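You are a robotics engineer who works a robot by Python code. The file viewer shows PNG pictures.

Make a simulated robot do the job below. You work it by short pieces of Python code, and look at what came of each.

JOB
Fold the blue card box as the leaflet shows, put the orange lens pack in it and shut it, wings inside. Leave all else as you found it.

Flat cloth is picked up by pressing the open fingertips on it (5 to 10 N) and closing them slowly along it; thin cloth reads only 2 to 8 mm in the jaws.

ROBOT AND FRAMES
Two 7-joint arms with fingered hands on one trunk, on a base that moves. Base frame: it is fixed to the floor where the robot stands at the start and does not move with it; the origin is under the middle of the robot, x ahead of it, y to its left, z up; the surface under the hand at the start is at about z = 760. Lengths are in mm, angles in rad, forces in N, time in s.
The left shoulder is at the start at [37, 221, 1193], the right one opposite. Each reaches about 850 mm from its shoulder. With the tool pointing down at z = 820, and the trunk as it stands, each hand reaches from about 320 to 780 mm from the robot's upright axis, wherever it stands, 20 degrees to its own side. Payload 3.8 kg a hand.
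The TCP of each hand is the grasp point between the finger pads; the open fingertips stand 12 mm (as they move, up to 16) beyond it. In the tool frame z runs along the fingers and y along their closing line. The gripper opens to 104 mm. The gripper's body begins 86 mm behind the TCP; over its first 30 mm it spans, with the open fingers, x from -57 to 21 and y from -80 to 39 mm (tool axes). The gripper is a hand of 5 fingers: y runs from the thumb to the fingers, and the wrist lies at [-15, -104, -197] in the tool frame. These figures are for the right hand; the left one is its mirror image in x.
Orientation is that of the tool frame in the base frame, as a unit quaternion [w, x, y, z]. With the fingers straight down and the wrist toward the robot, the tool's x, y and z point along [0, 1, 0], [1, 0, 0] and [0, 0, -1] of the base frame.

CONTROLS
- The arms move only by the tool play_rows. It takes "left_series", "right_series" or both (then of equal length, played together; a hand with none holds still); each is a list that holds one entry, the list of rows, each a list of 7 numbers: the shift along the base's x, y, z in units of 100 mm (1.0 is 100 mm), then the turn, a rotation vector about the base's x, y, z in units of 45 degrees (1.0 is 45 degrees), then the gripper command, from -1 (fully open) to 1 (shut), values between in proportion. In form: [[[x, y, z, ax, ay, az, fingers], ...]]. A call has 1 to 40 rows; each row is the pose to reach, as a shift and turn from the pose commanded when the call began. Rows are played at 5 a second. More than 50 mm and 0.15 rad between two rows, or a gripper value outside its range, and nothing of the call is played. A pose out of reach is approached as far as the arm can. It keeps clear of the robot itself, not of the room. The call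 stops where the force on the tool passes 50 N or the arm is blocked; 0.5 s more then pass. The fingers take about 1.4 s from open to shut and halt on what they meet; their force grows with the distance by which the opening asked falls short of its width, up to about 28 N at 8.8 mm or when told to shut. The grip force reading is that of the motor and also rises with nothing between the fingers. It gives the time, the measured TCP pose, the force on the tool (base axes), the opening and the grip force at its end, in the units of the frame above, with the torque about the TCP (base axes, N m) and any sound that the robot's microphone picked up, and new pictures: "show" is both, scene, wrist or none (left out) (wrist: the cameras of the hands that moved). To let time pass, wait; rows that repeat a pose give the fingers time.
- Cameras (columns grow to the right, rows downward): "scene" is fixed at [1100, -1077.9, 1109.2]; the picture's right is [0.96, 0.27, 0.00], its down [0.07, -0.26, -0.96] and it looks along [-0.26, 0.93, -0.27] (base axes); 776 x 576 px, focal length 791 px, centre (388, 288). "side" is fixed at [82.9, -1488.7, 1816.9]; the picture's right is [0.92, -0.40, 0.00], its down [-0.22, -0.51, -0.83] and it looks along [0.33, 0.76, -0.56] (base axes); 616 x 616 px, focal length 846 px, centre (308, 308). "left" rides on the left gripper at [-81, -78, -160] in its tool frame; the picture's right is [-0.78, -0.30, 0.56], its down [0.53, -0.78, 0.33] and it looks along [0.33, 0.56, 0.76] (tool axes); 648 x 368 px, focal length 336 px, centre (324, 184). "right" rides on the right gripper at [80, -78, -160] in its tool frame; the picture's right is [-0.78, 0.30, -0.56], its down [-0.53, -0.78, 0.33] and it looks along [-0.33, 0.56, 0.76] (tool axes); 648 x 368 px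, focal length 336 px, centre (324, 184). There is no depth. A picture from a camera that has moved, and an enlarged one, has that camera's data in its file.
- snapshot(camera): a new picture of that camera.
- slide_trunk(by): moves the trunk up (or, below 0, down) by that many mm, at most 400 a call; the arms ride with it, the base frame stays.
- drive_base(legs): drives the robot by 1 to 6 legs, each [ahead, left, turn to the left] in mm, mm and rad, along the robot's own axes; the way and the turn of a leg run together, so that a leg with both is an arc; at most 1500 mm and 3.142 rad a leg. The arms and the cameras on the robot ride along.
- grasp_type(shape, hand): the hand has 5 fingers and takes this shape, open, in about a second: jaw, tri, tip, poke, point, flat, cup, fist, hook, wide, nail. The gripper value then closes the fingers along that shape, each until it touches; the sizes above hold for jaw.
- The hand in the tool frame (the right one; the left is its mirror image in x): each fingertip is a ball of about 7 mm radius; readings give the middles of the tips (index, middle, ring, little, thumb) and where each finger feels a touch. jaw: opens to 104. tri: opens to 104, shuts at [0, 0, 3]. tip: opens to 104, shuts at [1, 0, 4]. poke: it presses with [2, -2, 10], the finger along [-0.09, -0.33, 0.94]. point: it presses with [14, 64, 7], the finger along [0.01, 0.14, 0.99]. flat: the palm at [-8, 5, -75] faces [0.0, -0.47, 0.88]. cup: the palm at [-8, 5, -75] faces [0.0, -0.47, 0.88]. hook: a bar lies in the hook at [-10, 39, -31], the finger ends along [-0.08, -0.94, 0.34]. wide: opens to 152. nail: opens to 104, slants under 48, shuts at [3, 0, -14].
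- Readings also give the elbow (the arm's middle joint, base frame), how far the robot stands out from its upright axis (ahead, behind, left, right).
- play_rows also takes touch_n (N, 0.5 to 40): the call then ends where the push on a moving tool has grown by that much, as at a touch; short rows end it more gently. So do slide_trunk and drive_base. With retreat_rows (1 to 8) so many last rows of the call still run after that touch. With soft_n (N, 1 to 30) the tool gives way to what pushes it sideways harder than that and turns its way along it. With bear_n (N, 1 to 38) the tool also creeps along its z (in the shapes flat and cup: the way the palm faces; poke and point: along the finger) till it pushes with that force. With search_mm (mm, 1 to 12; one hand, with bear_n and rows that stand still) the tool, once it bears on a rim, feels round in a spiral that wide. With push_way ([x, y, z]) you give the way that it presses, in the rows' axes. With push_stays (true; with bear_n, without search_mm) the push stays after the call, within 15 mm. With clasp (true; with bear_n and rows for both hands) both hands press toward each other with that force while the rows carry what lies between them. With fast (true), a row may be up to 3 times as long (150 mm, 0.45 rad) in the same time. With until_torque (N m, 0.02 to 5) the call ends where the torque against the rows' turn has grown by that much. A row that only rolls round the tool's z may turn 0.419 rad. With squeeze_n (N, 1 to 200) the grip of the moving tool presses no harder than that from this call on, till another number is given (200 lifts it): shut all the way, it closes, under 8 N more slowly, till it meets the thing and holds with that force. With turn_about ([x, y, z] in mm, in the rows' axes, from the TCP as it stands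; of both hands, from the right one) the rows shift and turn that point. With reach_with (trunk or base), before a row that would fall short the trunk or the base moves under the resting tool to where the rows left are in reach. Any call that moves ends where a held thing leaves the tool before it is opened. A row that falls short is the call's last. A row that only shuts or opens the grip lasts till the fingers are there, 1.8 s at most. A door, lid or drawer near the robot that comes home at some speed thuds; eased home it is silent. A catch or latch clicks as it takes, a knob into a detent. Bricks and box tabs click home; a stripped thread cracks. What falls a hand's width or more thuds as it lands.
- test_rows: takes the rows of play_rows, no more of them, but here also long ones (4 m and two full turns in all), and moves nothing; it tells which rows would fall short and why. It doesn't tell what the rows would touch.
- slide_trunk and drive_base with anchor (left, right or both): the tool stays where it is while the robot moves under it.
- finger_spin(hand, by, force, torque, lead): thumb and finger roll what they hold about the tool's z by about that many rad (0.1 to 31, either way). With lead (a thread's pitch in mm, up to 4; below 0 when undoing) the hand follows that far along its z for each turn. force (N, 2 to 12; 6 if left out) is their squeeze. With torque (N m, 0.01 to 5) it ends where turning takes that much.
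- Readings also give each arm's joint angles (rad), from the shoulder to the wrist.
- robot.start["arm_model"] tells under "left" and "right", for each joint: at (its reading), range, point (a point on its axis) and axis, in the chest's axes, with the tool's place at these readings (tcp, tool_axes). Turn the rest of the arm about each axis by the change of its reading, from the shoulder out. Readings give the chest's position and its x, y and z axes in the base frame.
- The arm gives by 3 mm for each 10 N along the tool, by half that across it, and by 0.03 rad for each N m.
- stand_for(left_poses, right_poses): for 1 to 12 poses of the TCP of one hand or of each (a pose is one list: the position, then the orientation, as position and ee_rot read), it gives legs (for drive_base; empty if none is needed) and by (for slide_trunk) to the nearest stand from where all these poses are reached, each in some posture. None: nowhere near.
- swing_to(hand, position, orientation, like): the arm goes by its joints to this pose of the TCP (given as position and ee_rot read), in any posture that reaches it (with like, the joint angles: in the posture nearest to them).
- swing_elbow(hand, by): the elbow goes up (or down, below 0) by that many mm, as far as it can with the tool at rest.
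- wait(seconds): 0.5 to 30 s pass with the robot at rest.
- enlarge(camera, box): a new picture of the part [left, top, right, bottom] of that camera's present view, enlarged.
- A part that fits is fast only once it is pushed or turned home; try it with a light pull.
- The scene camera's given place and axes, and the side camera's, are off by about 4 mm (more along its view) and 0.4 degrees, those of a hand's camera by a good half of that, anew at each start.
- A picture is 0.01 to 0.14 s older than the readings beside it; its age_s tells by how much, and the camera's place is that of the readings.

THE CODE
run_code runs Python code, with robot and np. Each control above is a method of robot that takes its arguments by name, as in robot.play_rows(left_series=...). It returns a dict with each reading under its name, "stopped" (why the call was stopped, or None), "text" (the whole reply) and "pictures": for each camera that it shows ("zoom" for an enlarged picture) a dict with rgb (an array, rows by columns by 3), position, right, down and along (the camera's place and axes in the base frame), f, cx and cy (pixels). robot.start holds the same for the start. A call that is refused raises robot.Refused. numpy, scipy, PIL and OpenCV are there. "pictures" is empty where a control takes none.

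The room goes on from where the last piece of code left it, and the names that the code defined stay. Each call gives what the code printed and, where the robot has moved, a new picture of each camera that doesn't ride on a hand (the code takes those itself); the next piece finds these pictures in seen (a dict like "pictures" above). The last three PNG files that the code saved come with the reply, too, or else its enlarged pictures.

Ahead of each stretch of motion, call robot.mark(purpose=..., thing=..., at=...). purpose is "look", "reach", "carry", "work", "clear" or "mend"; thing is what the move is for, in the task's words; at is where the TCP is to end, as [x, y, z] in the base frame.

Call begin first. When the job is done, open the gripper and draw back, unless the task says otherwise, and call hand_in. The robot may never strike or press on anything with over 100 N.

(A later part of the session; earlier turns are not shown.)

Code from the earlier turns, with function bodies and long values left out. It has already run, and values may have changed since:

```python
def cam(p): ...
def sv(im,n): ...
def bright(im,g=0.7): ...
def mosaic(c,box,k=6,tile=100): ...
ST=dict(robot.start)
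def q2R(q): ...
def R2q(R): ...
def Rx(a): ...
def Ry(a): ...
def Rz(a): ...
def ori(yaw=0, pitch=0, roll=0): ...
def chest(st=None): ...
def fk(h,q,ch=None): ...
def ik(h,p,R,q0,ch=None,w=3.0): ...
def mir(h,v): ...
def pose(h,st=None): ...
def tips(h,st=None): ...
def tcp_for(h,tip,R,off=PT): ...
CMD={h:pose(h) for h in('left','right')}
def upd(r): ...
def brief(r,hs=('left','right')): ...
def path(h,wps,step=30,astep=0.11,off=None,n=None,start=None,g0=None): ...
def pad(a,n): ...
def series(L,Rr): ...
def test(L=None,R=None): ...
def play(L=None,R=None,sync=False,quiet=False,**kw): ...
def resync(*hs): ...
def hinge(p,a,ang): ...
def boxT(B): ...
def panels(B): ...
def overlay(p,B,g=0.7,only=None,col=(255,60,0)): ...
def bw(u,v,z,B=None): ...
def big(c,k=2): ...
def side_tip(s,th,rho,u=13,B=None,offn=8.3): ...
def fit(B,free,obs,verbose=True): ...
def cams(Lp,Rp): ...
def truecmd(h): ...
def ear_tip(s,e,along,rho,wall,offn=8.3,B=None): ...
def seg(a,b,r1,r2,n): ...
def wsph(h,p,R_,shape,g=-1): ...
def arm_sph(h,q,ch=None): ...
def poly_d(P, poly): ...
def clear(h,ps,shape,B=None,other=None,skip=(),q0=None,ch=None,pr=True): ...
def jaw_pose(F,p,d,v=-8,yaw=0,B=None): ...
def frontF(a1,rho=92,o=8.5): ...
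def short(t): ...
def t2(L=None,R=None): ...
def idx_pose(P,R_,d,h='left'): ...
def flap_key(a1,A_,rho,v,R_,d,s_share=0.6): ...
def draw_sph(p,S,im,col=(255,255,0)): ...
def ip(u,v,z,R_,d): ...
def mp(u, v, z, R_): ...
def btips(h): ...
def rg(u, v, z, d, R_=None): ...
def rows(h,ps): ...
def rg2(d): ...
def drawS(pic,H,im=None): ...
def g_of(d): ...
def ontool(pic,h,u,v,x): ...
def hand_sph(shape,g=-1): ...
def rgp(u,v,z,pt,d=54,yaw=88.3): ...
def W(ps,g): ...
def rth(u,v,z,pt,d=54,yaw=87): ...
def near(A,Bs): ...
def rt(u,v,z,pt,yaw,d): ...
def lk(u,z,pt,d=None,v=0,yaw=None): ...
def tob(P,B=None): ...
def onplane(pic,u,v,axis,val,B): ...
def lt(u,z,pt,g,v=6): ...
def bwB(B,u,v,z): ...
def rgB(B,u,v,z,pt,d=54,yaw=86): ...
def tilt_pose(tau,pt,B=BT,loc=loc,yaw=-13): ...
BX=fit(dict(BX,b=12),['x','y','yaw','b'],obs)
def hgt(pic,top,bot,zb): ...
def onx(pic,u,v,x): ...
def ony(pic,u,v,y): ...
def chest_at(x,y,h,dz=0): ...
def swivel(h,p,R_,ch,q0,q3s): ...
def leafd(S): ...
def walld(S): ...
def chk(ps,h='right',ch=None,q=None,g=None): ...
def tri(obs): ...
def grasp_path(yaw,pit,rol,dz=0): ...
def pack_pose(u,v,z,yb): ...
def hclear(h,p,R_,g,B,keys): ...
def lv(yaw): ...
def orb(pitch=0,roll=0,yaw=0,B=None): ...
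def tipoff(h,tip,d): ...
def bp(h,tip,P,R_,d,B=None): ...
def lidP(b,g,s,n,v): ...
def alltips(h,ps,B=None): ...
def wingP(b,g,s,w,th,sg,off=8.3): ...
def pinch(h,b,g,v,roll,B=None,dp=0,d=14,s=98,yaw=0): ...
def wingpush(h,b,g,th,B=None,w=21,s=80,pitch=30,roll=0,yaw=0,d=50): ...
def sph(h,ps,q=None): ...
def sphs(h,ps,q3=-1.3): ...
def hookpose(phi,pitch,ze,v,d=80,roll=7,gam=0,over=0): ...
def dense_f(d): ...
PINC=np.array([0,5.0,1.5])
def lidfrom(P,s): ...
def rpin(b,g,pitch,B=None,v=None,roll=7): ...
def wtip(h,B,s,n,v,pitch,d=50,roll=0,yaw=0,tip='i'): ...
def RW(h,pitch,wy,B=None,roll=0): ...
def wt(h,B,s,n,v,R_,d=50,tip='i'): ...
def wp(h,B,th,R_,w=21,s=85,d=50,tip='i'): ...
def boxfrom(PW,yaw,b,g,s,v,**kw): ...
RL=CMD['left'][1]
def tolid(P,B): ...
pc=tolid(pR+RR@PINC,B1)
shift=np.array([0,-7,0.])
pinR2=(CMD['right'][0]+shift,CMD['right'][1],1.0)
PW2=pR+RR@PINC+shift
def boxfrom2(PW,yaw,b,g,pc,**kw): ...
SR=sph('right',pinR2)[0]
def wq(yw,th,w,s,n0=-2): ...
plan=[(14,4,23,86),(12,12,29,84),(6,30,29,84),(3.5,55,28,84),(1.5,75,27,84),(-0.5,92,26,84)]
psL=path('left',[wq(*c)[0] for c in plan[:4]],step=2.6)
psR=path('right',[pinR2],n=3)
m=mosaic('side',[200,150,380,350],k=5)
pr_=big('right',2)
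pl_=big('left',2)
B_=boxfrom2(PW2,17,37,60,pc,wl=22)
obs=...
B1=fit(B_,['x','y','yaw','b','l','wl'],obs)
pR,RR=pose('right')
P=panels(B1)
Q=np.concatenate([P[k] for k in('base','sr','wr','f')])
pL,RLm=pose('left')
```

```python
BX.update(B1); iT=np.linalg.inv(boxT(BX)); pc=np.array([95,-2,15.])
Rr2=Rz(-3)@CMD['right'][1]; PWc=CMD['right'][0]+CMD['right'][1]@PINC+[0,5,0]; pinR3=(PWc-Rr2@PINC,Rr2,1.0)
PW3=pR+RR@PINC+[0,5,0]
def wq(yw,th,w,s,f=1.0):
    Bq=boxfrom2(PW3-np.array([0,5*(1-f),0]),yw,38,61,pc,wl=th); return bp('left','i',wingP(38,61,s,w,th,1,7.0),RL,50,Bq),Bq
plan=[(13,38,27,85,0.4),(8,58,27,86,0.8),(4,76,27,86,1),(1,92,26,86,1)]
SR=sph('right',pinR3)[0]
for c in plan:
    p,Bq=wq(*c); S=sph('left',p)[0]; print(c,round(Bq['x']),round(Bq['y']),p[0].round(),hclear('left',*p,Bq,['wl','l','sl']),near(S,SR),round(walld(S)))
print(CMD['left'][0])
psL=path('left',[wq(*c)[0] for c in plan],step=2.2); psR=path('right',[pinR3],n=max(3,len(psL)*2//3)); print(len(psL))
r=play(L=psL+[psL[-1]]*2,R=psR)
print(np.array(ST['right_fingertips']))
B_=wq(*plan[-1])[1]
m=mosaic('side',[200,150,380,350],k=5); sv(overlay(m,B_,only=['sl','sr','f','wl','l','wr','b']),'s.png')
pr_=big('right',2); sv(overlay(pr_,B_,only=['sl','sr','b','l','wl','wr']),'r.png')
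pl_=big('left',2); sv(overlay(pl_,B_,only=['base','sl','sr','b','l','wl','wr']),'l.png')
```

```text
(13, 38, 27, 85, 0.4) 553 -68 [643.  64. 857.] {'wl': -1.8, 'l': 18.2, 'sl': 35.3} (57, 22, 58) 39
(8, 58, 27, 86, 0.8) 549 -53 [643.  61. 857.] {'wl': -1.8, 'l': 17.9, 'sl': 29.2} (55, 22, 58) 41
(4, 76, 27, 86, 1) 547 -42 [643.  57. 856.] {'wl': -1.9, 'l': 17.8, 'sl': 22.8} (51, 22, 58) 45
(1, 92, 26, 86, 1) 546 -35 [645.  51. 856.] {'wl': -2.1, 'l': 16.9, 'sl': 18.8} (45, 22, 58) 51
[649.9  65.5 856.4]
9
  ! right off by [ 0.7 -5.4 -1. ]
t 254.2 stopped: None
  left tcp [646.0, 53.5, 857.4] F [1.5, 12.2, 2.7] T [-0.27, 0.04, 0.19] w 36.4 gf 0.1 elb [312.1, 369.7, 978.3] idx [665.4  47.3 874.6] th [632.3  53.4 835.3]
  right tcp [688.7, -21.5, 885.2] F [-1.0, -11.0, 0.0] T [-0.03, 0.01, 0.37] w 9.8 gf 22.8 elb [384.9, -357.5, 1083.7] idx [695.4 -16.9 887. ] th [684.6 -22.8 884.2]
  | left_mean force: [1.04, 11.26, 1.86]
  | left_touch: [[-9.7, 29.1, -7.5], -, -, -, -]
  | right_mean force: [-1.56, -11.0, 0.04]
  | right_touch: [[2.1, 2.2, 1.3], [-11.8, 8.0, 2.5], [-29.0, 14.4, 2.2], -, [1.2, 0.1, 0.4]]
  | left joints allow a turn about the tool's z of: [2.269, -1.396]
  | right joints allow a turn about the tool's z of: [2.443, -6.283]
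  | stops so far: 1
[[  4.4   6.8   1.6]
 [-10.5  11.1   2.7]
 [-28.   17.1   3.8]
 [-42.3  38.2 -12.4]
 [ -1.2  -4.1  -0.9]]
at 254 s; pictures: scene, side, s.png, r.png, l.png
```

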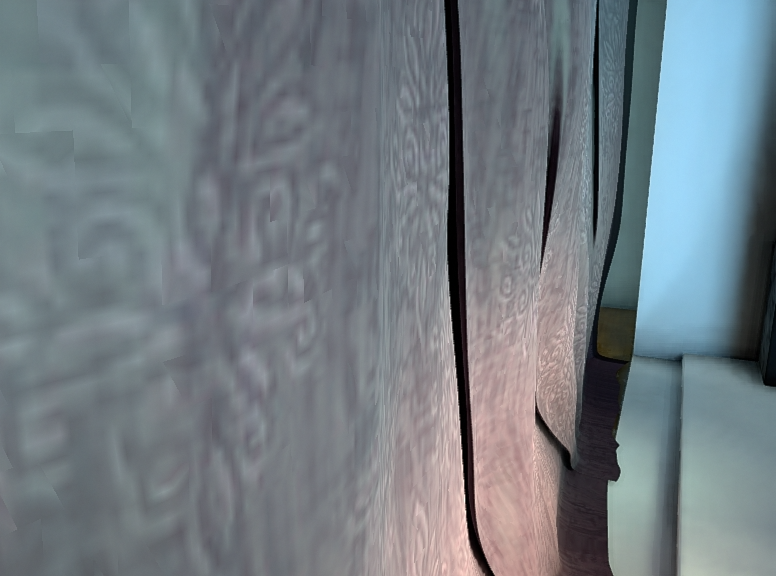

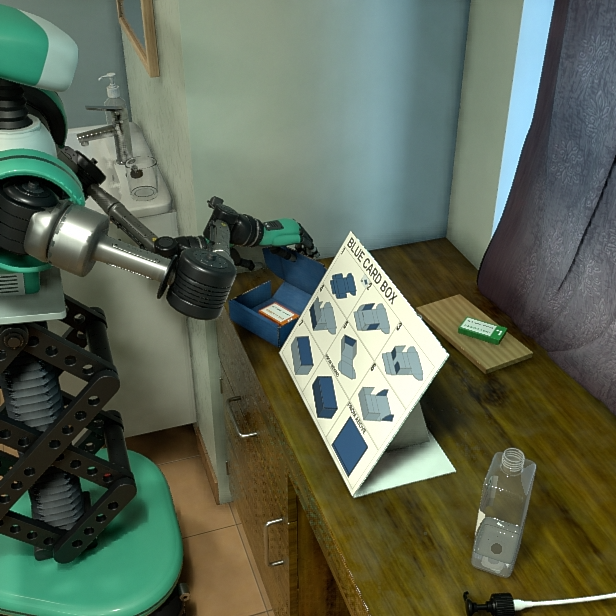

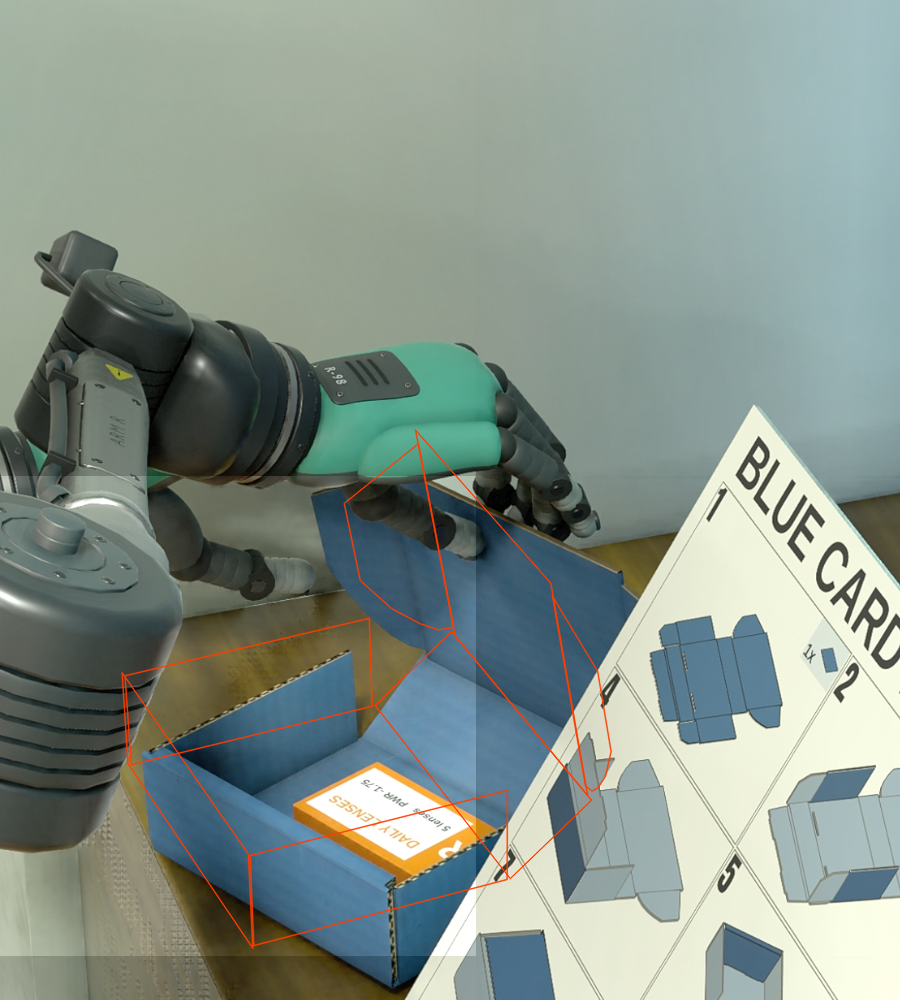

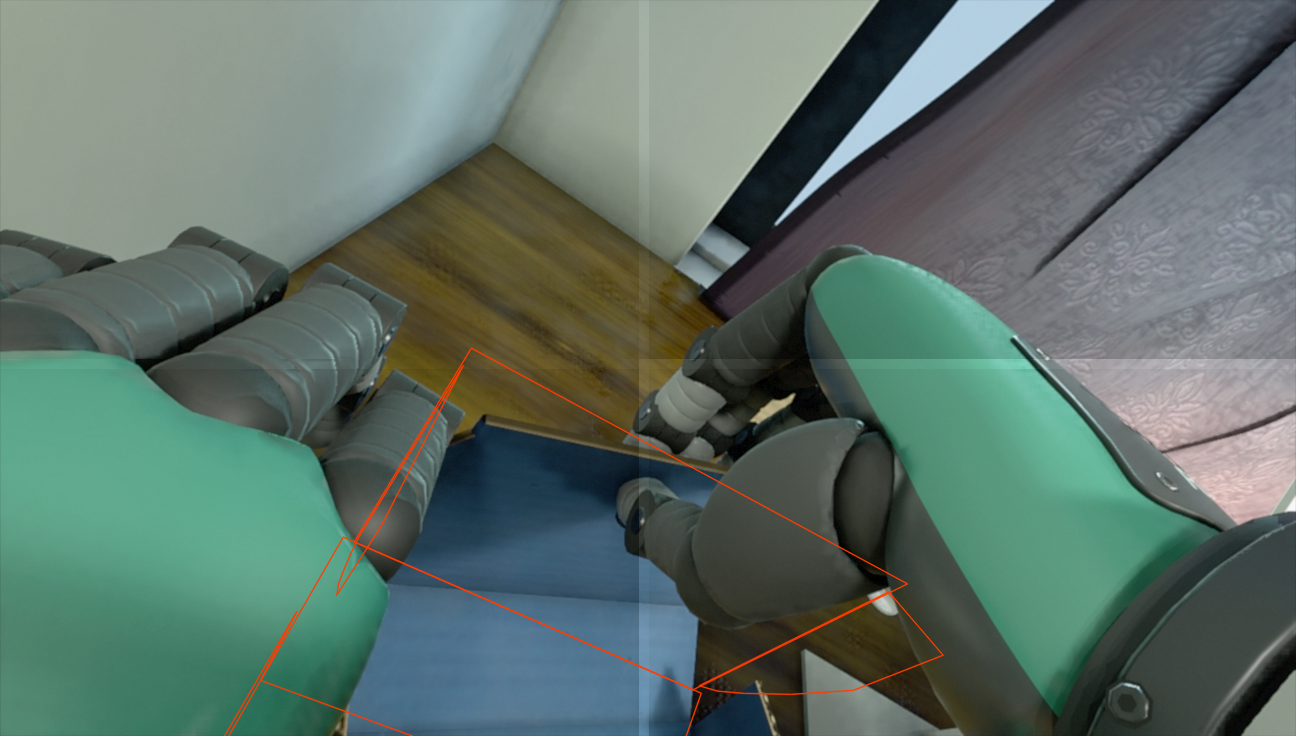

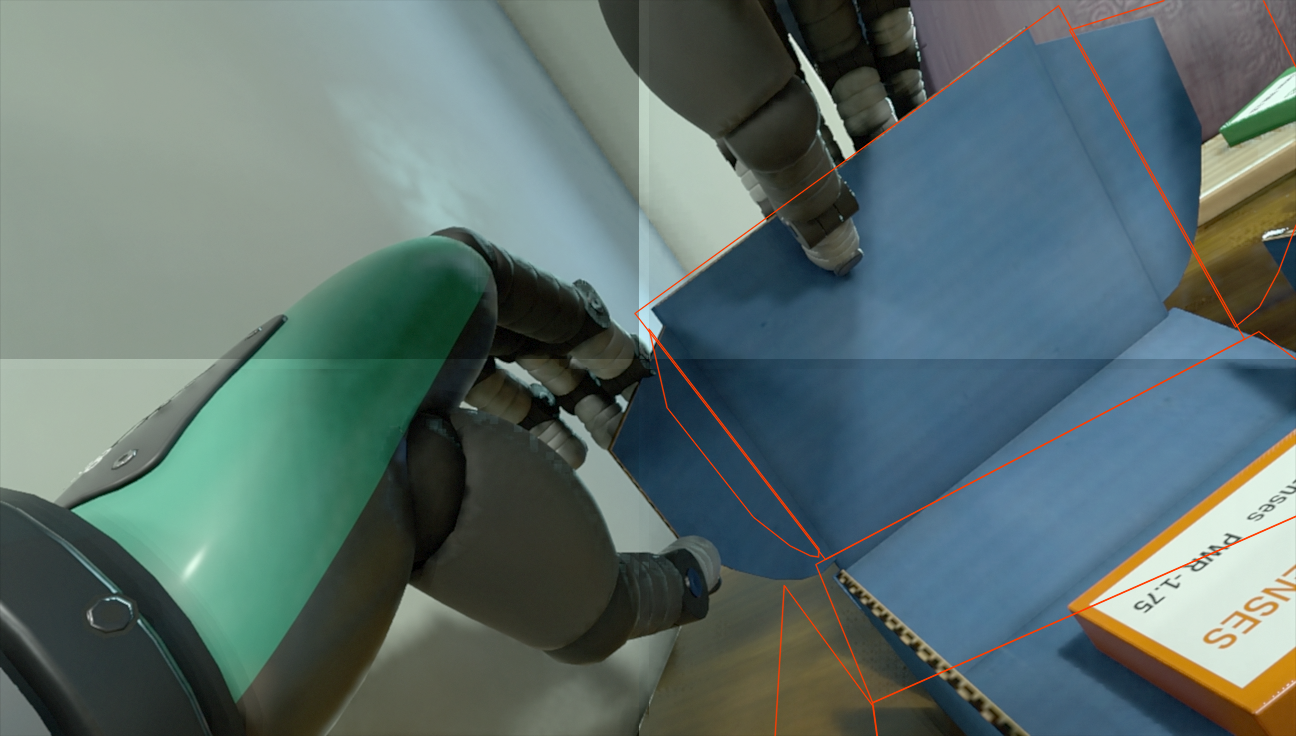

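```python
B_=boxfrom2(PW3,21,37,63,pc,wl=38)
obs=[(m,'sr',3,394,887),(m,'sl',2,350,651),(m,'sl',3,152,750),(m,'base',3,396,984),(m,'l',2,622,572),(m,'b',1,427,654),(m,'wl',5,312,493),(pl_,'l',1,653,308),(pl_,'l',2,1028,30),(pl_,'wl',5,612,450),(pl_,'b',2,1173,308),(pr_,'b',2,699,605),(pr_,'l',1,484,420)]
B1=fit(B_,['x','y','yaw','b','l','wl'],obs)
sv(overlay(m,B1,only=['sl','sr','f','wl','l','wr','b']),'s.png')
print([tolid(t,B1) for t in tips('left')]); pR,RR=pose('right'); print(tolid(pR+RR@PINC,B1),[tolid(t,B1) for t in tips('right')])
P=panels(B1); Q=np.concatenate([P[k] for k in('base','sr','wr','f')]); print('leaf',leafd(np.c_[Q,np.zeros(len(Q))]), P['base'].round())
pL,RLm=pose('left'); print(tolid(pL+RLm@np.array([-9.7,29.1,-7.5]),B1))
```

```text
{'x': 566.2, 'y': -89.8, 'yaw': 21.4, 'b': 37.2, 'l': 64.0, 'wl': 32.6} res [1.5, 2.1, 1.8, -2.6, 1.1, -1.5, 0.3, -0.0, 0.1, 0.3, -2.6, -4.1, -0.6, -1.1, 0.2, -1.9, 1.6, 1.1, 0.7, -2.1, 1.7, 5.6, -3.4, 3.3, 2.2, 0.2]
[array([84.7,  0.3, 91.5]), array([ 83.4,  -4.5, 107.4]), array([ 86.1, -10.3, 123.8]), array([ 95. , -10. , 140.9]), array([ 51.7,  36. , 109.3])]
[95.4 -3.4 17.3] [array([95.9, -6.5, 20.8]), array([95.2, -5.8,  5.3]), array([ 94.8,  -5.7, -13.2]), array([114.8, -16.4, -33.1]), array([95.5,  5.9, 19.2])]
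leaf 20.503567213396853 [[ 539.  -19.  762.]
 [ 650.   25.  762.]
 [ 706. -117.  762.]
 [ 594. -161.  762.]]
[96.2  6.1 90.8]
at 254 s; pictures: s.png
```

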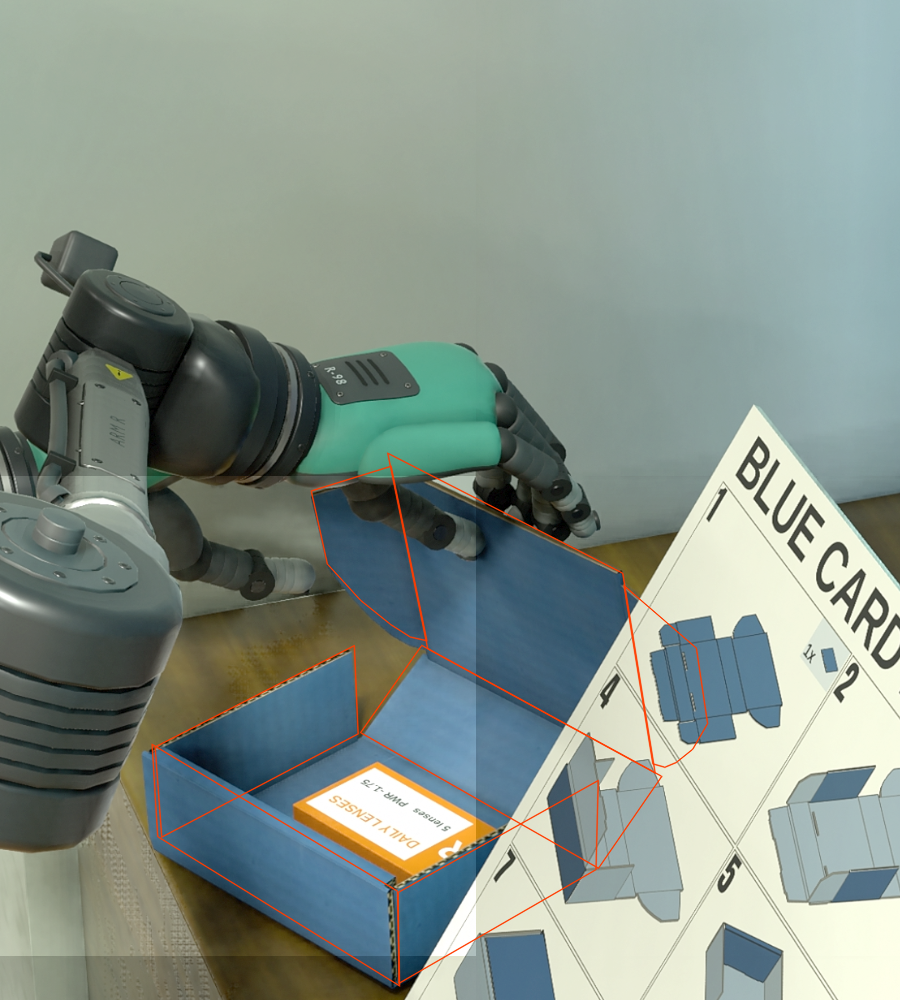

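```python
ml=mosaic('left',[270,130,430,310],k=6); sv(bright(ml['rgb'],0.55),'l.png')
mr=mosaic('right',[160,160,330,310],k=6); sv(bright(mr['rgb'],0.55),'r.png')
c1=tri([(pl_,653,308,1),(pr_,484,420,1)]); c2=tri([(pl_,612,450,1),(m,312,493,1)]); c3=tri([(pl_,1028,30,1),(m,622,572,1)])
print(c1.round(1),c2.round(1),c3.round(1),np.linalg.norm(c1-c3),tips('left')[0],tolid(c1,B1),tolid(c2,B1),tolid(c3,B1))
```

```text
[668.2  28.8 901. ] [641.2  53.7 874.8] [ 719.9 -106.7  903.6] 145.07230719239766 [665.4  47.3 874.6] [111.3  -0.8  73.3] [ 88.8  20.  106.3] [114.1  -0.2 -71.7]
at 254 s; pictures: l.png, r.png
```

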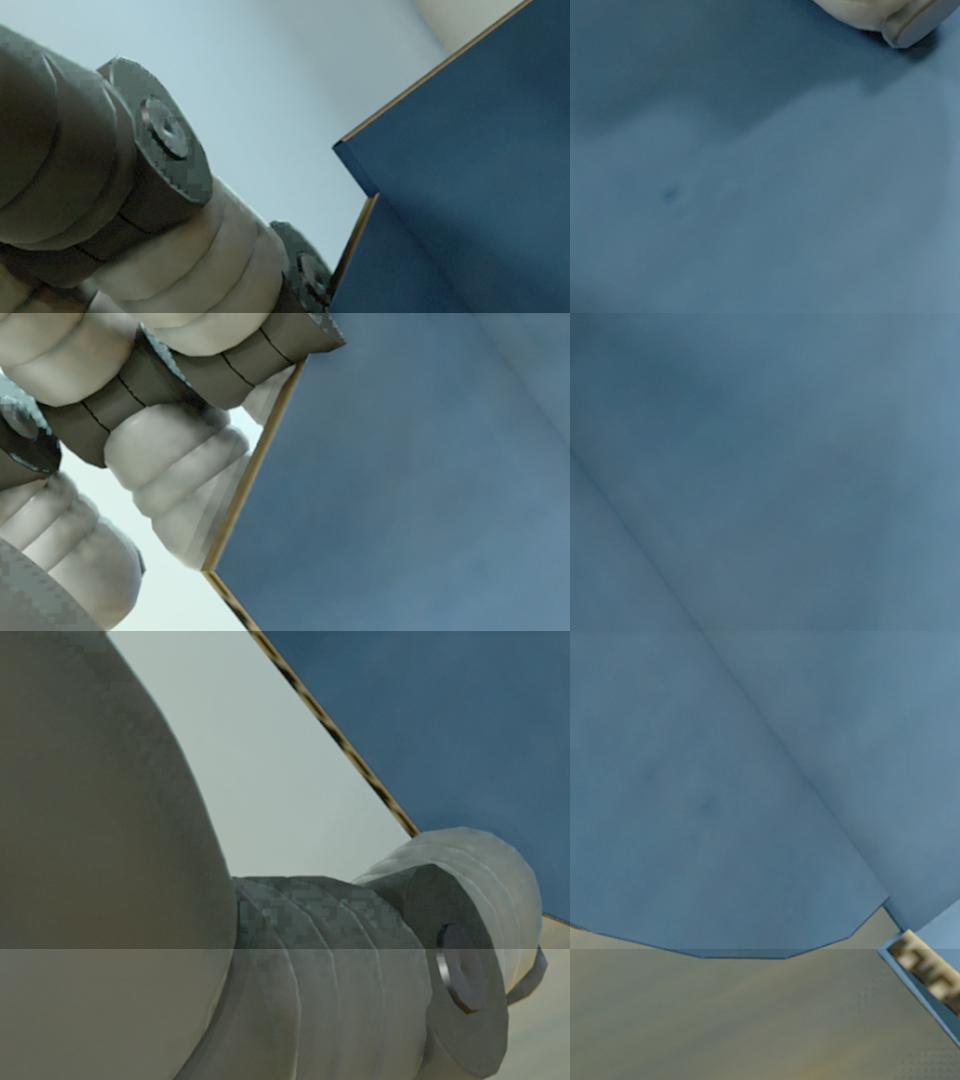

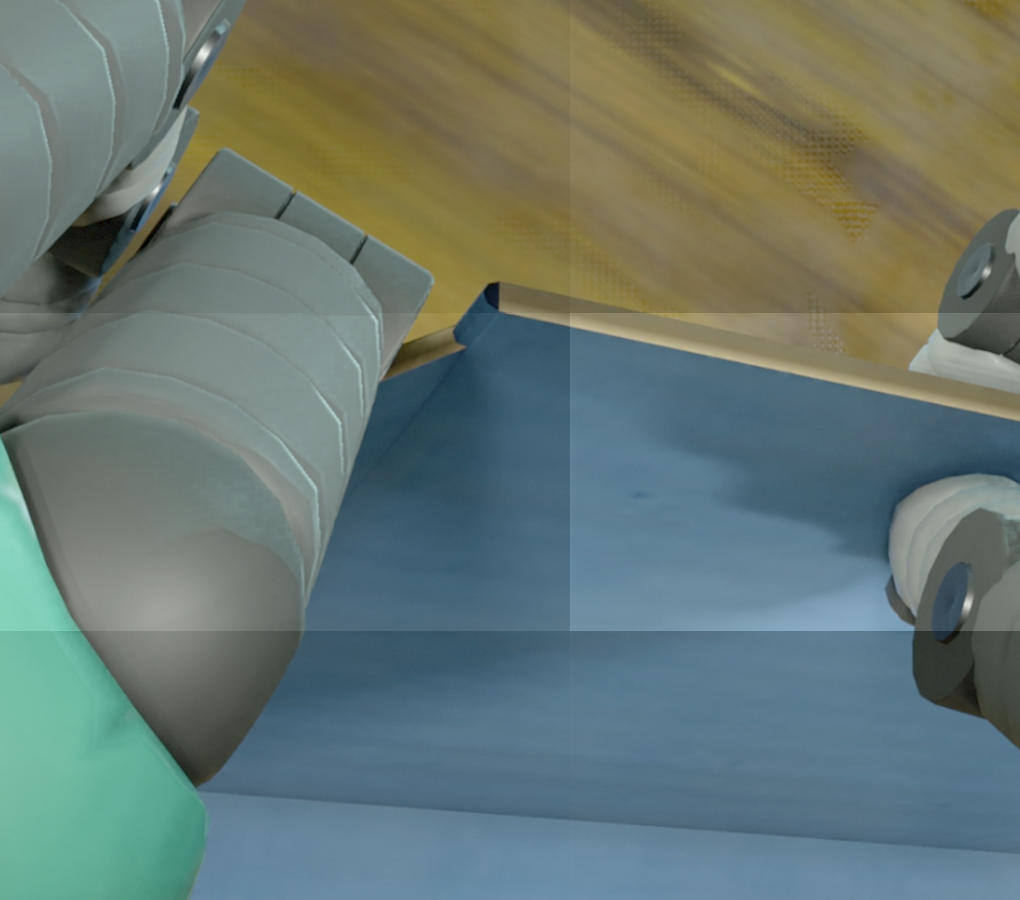

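```python
BX.update(B1); iT=np.linalg.inv(boxT(BX)); pc=np.array([95.4,-2.5,16.])
PW4=CMD['right'][0]+CMD['right'][1]@PINC+[-0.5,-0.8,-0.8]
def wq(yw,th,w,s,off=7.2):
    Bq=boxfrom2(PW4,yw,37.5,63,pc,wl=th); return bp('left','i',wingP(37.5,63,s,w,th,1,off),RL,50,Bq),Bq
SR=sph('right',CMD['right']+(1.0,))[0]
planA=[(18,34,26,85),(15,42,32,84.5)]
for c in planA+[(8,65,32,84.5),(5,95,31,85)]:
    p,Bq=wq(*c); S=sph('left',p)[0]; print(c,round(Bq['x']),round(Bq['y']),p[0].round(),hclear('left',*p,Bq,['wl','l','sl']),near(S,SR),round(walld(S)))
print(CMD['left'][0])
psL=path('left',[wq(*c)[0] for c in planA],step=3)
robot.mark(purpose='mend',thing="finger back out along the lid's left wing",at=[float(x) for x in psL[-1][0].round()])
r=play(L=psL+[psL[-1]]*3)
print(np.array(ST['right_fingertips']))
B_=wq(*planA[-1])[1]
m=mosaic('side',[200,150,380,350],k=5); sv(overlay(m,B_,only=['sl','sr','f','wl','l','wr','b']),'s.png')
pr_=big('right',2); sv(overlay(pr_,B_,only=['sl','sr','b','l','wl','wr']),'r.png')
pl_=big('left',2); sv(overlay(pl_,B_,only=['base','sl','sr','b','l','wl','wr']),'l.png')
```

```text
(18, 34, 26, 85) 561 -77 [640.  64. 857.] {'wl': -1.4, 'l': 17.4, 'sl': 37.0} (57, 22, 58) 39
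(15, 42, 32, 84.5) 558 -70 [637.  67. 855.] {'wl': -1.4, 'l': 22.9, 'sl': 37.2} (60, 22, 58) 36
(8, 65, 32, 84.5) 552 -53 [638.  61. 853.] {'wl': -1.5, 'l': 22.5, 'sl': 26.3} (55, 22, 58) 42
(5, 95, 31, 85) 551 -45 [637.  47. 853.] {'wl': -1.8, 'l': 21.4, 'sl': 15.8} (41, 22, 58) 56
[645.3  51.3 856.1]
t 256.6 stopped: None
  left tcp [637.6, 66.3, 855.9] F [5.4, 2.2, 2.3] T [-0.07, 0.09, 0.08] w 37.5 gf 0.0 elb [305.7, 384.0, 979.7] idx [656.   59.5 872.9] th [623.9  66.5 833.8]
  right tcp [685.7, -15.5, 884.7] F [-5.8, -1.9, 0.4] T [0.01, -0.02, 0.41] w 9.3 gf 22.4 elb [388.3, -354.0, 1084.8] idx [692.9 -10.5 885.1] th [680.3 -14.2 883. ]
  | left_mean force: [5.42, 2.03, 1.31]
  | left_touch: [[-10.4, 26.1, -4.7], -, -, -, -]
  | right_mean force: [-5.34, -1.51, 0.09]
  | right_touch: [[3.8, 1.9, 2.0], [-12.6, 7.2, 2.4], [-28.6, 12.6, 2.1], -, [1.6, -0.4, 2.3]]
  | left joints allow a turn about the tool's z of: [3.491, -1.396]
  | stops so far: 1
[[  4.6   6.8   3.2]
 [-10.4  11.6   2.3]
 [-27.2  15.9   3.4]
 [-42.3  38.2 -12.4]
 [  1.4  -5.6  -0.5]]
at 257 s; pictures: scene, side, s.png, r.png, l.png
```

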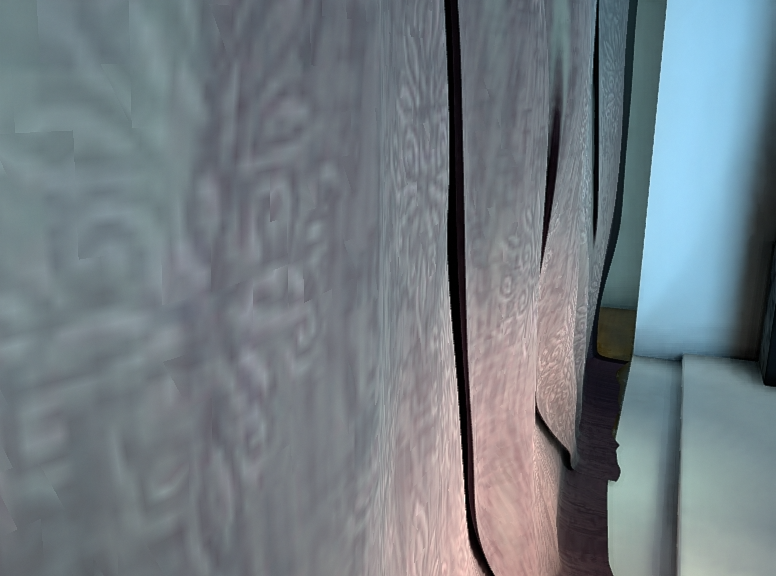

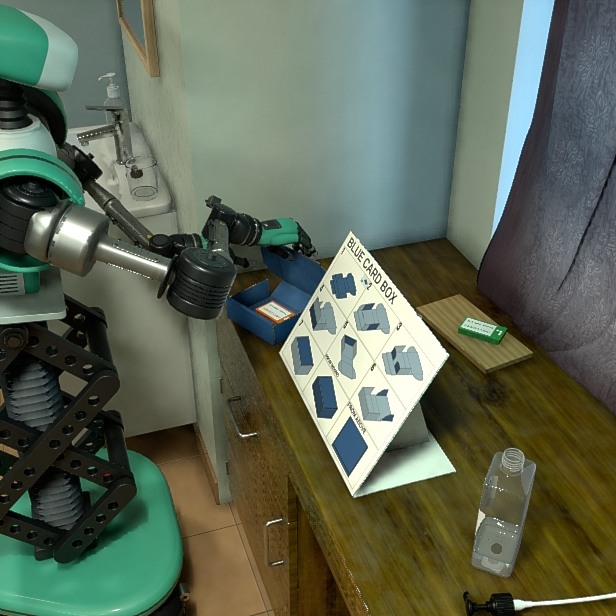

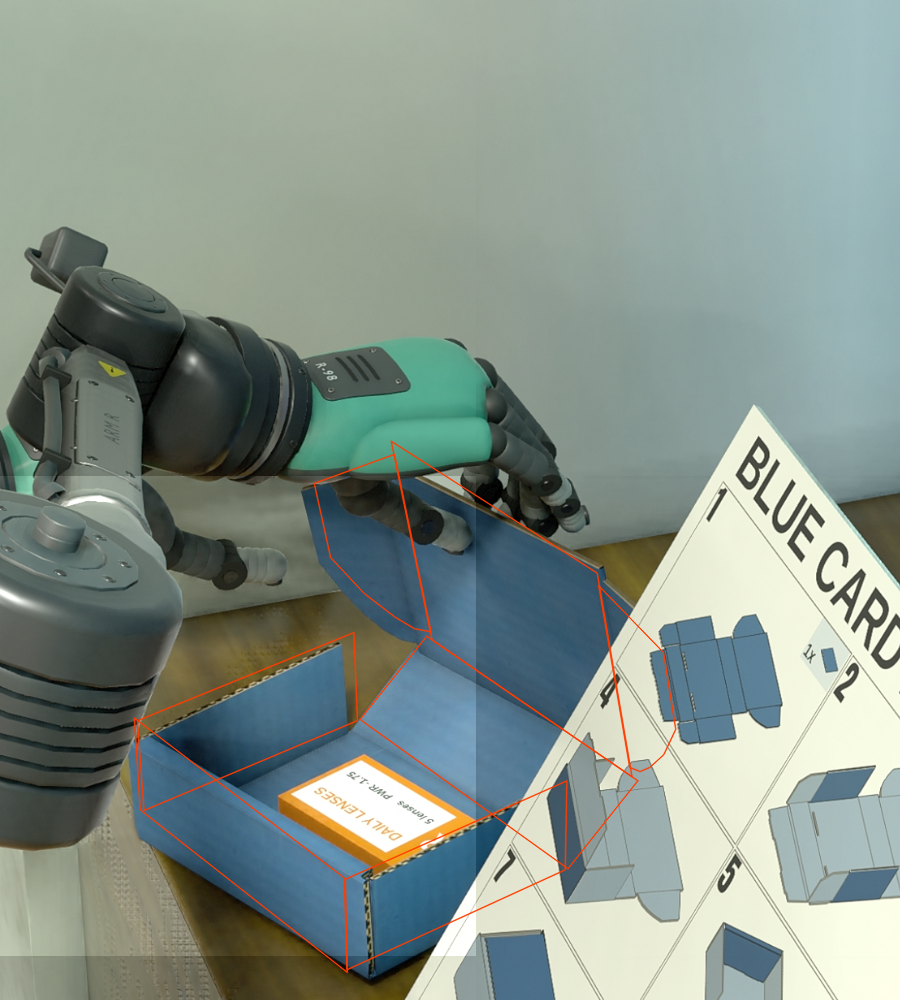

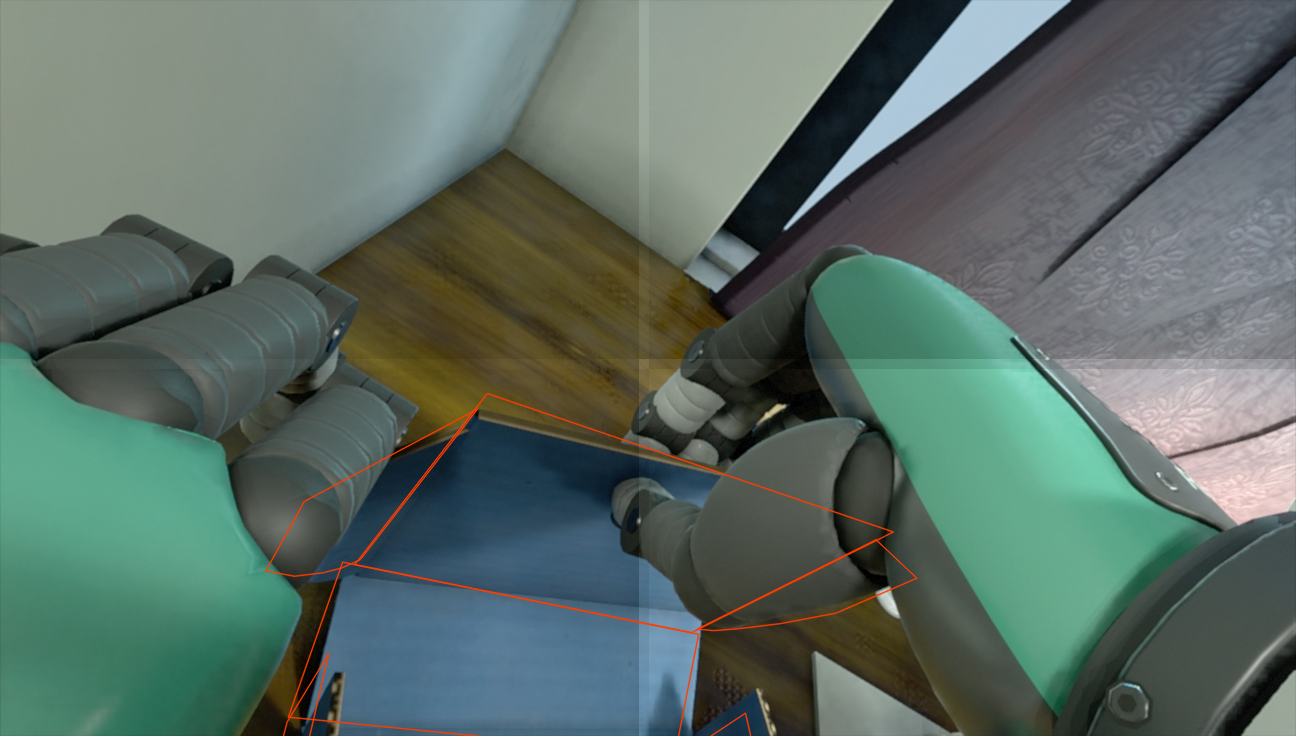

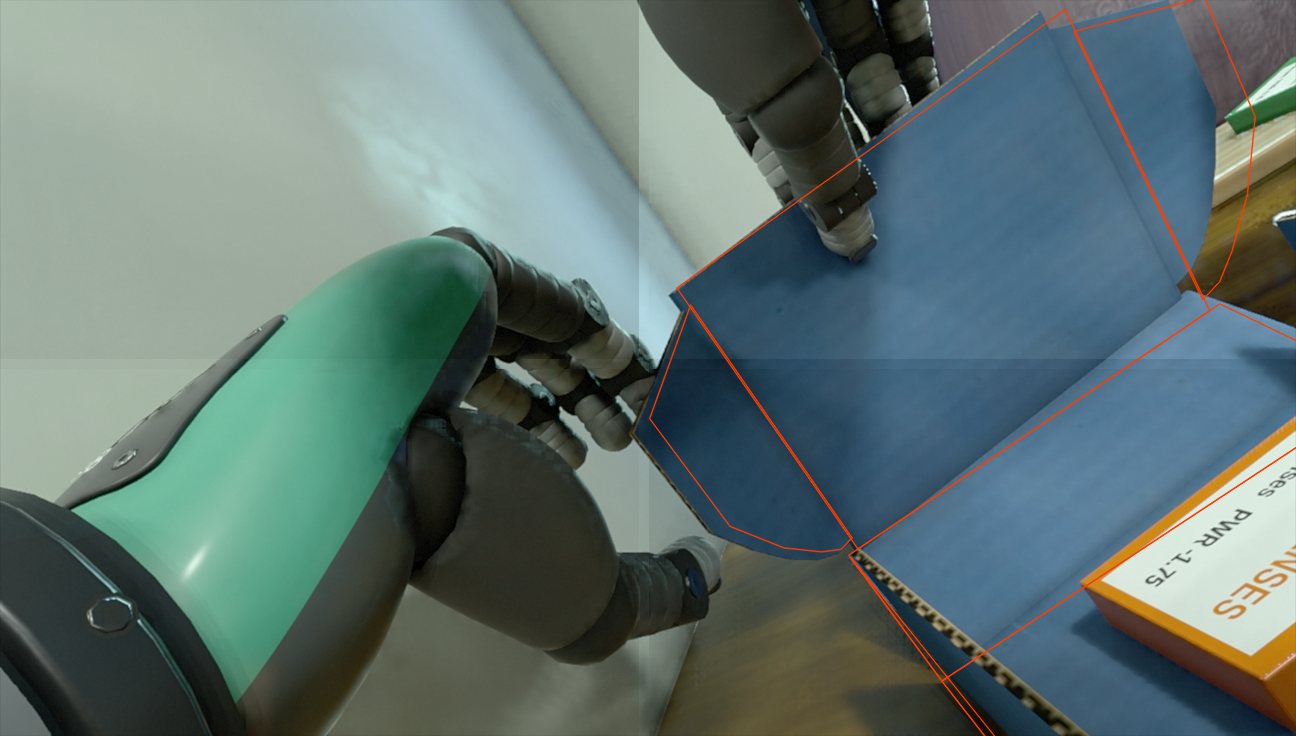

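```python
B_=boxfrom2(PW4,19.5,37,63,pc,wl=34)
obs=[(m,'sr',3,371,876),(m,'sl',2,341,643),(m,'sl',3,139,738),(m,'base',3,371,976),(m,'l',2,605,568),(m,'b',1,420,644),(m,'wl',5,302,488),(pl_,'l',1,672,294),(pl_,'l',2,1040,14),(pl_,'wl',5,635,432),(pl_,'b',2,1187,291),(pr_,'l',1,478,414)]
B1=fit(B_,['x','y','yaw','b','l','wl'],obs); print(tolid(tips('left')[0],B1))
pR,RR=pose('right'); print(tolid(pR+RR@PINC,B1))
print(wq(19.5,34,30,84.5)[0][0].round(1),CMD['left'][0].round(1))
planB=[(16.5,45,30,84.5),(13.5,58,30,84.5)]
for c in planB+[(9.5,75,30,84.5),(5,95,30,85)]: print(c,wq(*c)[0][0].round(1))
psL=path('left',[wq(*c)[0] for c in planB],step=2.2)
robot.mark(purpose='work',thing="fold the lid's left wing",at=[float(x) for x in wq(5,95,30,85)[0][0].round()])
r=play(L=psL+[psL[-1]]*3)
B_=wq(*planB[-1])[1]
m=mosaic('side',[200,150,380,350],k=5); sv(overlay(m,B_,only=['sl','sr','f','wl','l','wr','b']),'s.png')
pr_=big('right',2); sv(overlay(pr_,B_,only=['sl','sr','b','l','wl','wr']),'r.png')
pl_=big('left',2); sv(overlay(pl_,B_,only=['base','sl','sr','b','l','wl','wr']),'l.png')
```

```text
{'x': 561.5, 'y': -78.8, 'yaw': 19.8, 'b': 37.8, 'l': 63.4, 'wl': 35.1} res [1.0, 2.7, 1.3, -2.9, 0.4, -1.7, 0.7, -0.7, -0.4, -0.4, -3.5, -3.3, -0.6, -2.0, 0.5, -1.6, 3.1, 2.0, 1.5, -2.0, 2.6, 6.4, 0.6, -0.6]
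[83.8  6.9 98.3]
[94.6 -2.9 16.1]
[635.4  65.5 856. ] [636.5  66.7 855.1]
(16.5, 45, 30, 84.5) [635.1  63.5 855.1]
(13.5, 58, 30, 84.5) [634.8  60.  854.1]
(9.5, 75, 30, 84.5) [635.7  54.5 853.1]
(5, 95, 30, 85) [638.3  46.9 852.9]
  ! left off by [1.3 2.  4.1]
t 258.2 stopped: None
  left tcp [636.1, 62.0, 858.2] F [3.6, 3.9, 2.5] T [-0.09, 0.07, 0.08] w 37.6 gf 0.0 elb [307.8, 380.9, 980.0] idx [654.3  55.9 874.6] th [622.3  62.1 836.2]
  right tcp [687.1, -17.7, 885.2] F [-4.0, -4.0, 0.4] T [-0.05, 0.02, 0.42] w 9.4 gf 21.5 elb [386.8, -358.0, 1083.7] idx [694.4 -12.7 885.6] th [681.7 -16.4 883.5]
  | left_mean force: [3.98, 4.18, 2.35]
  | left_touch: [[-11.4, 27.3, -3.5], -, -, -, -]
  | right_mean force: [-4.17, -3.73, -0.01]
  | right_touch: [[4.3, 1.3, 2.2], [-13.3, 7.8, 2.1], [-29.1, 12.3, 2.6], -, [1.8, -0.1, 0.5]]
  | left joints allow a turn about the tool's z of: [3.316, -1.396]
  | stops so far: 1
at 258 s; pictures: scene, side, s.png, r.png, l.png
```

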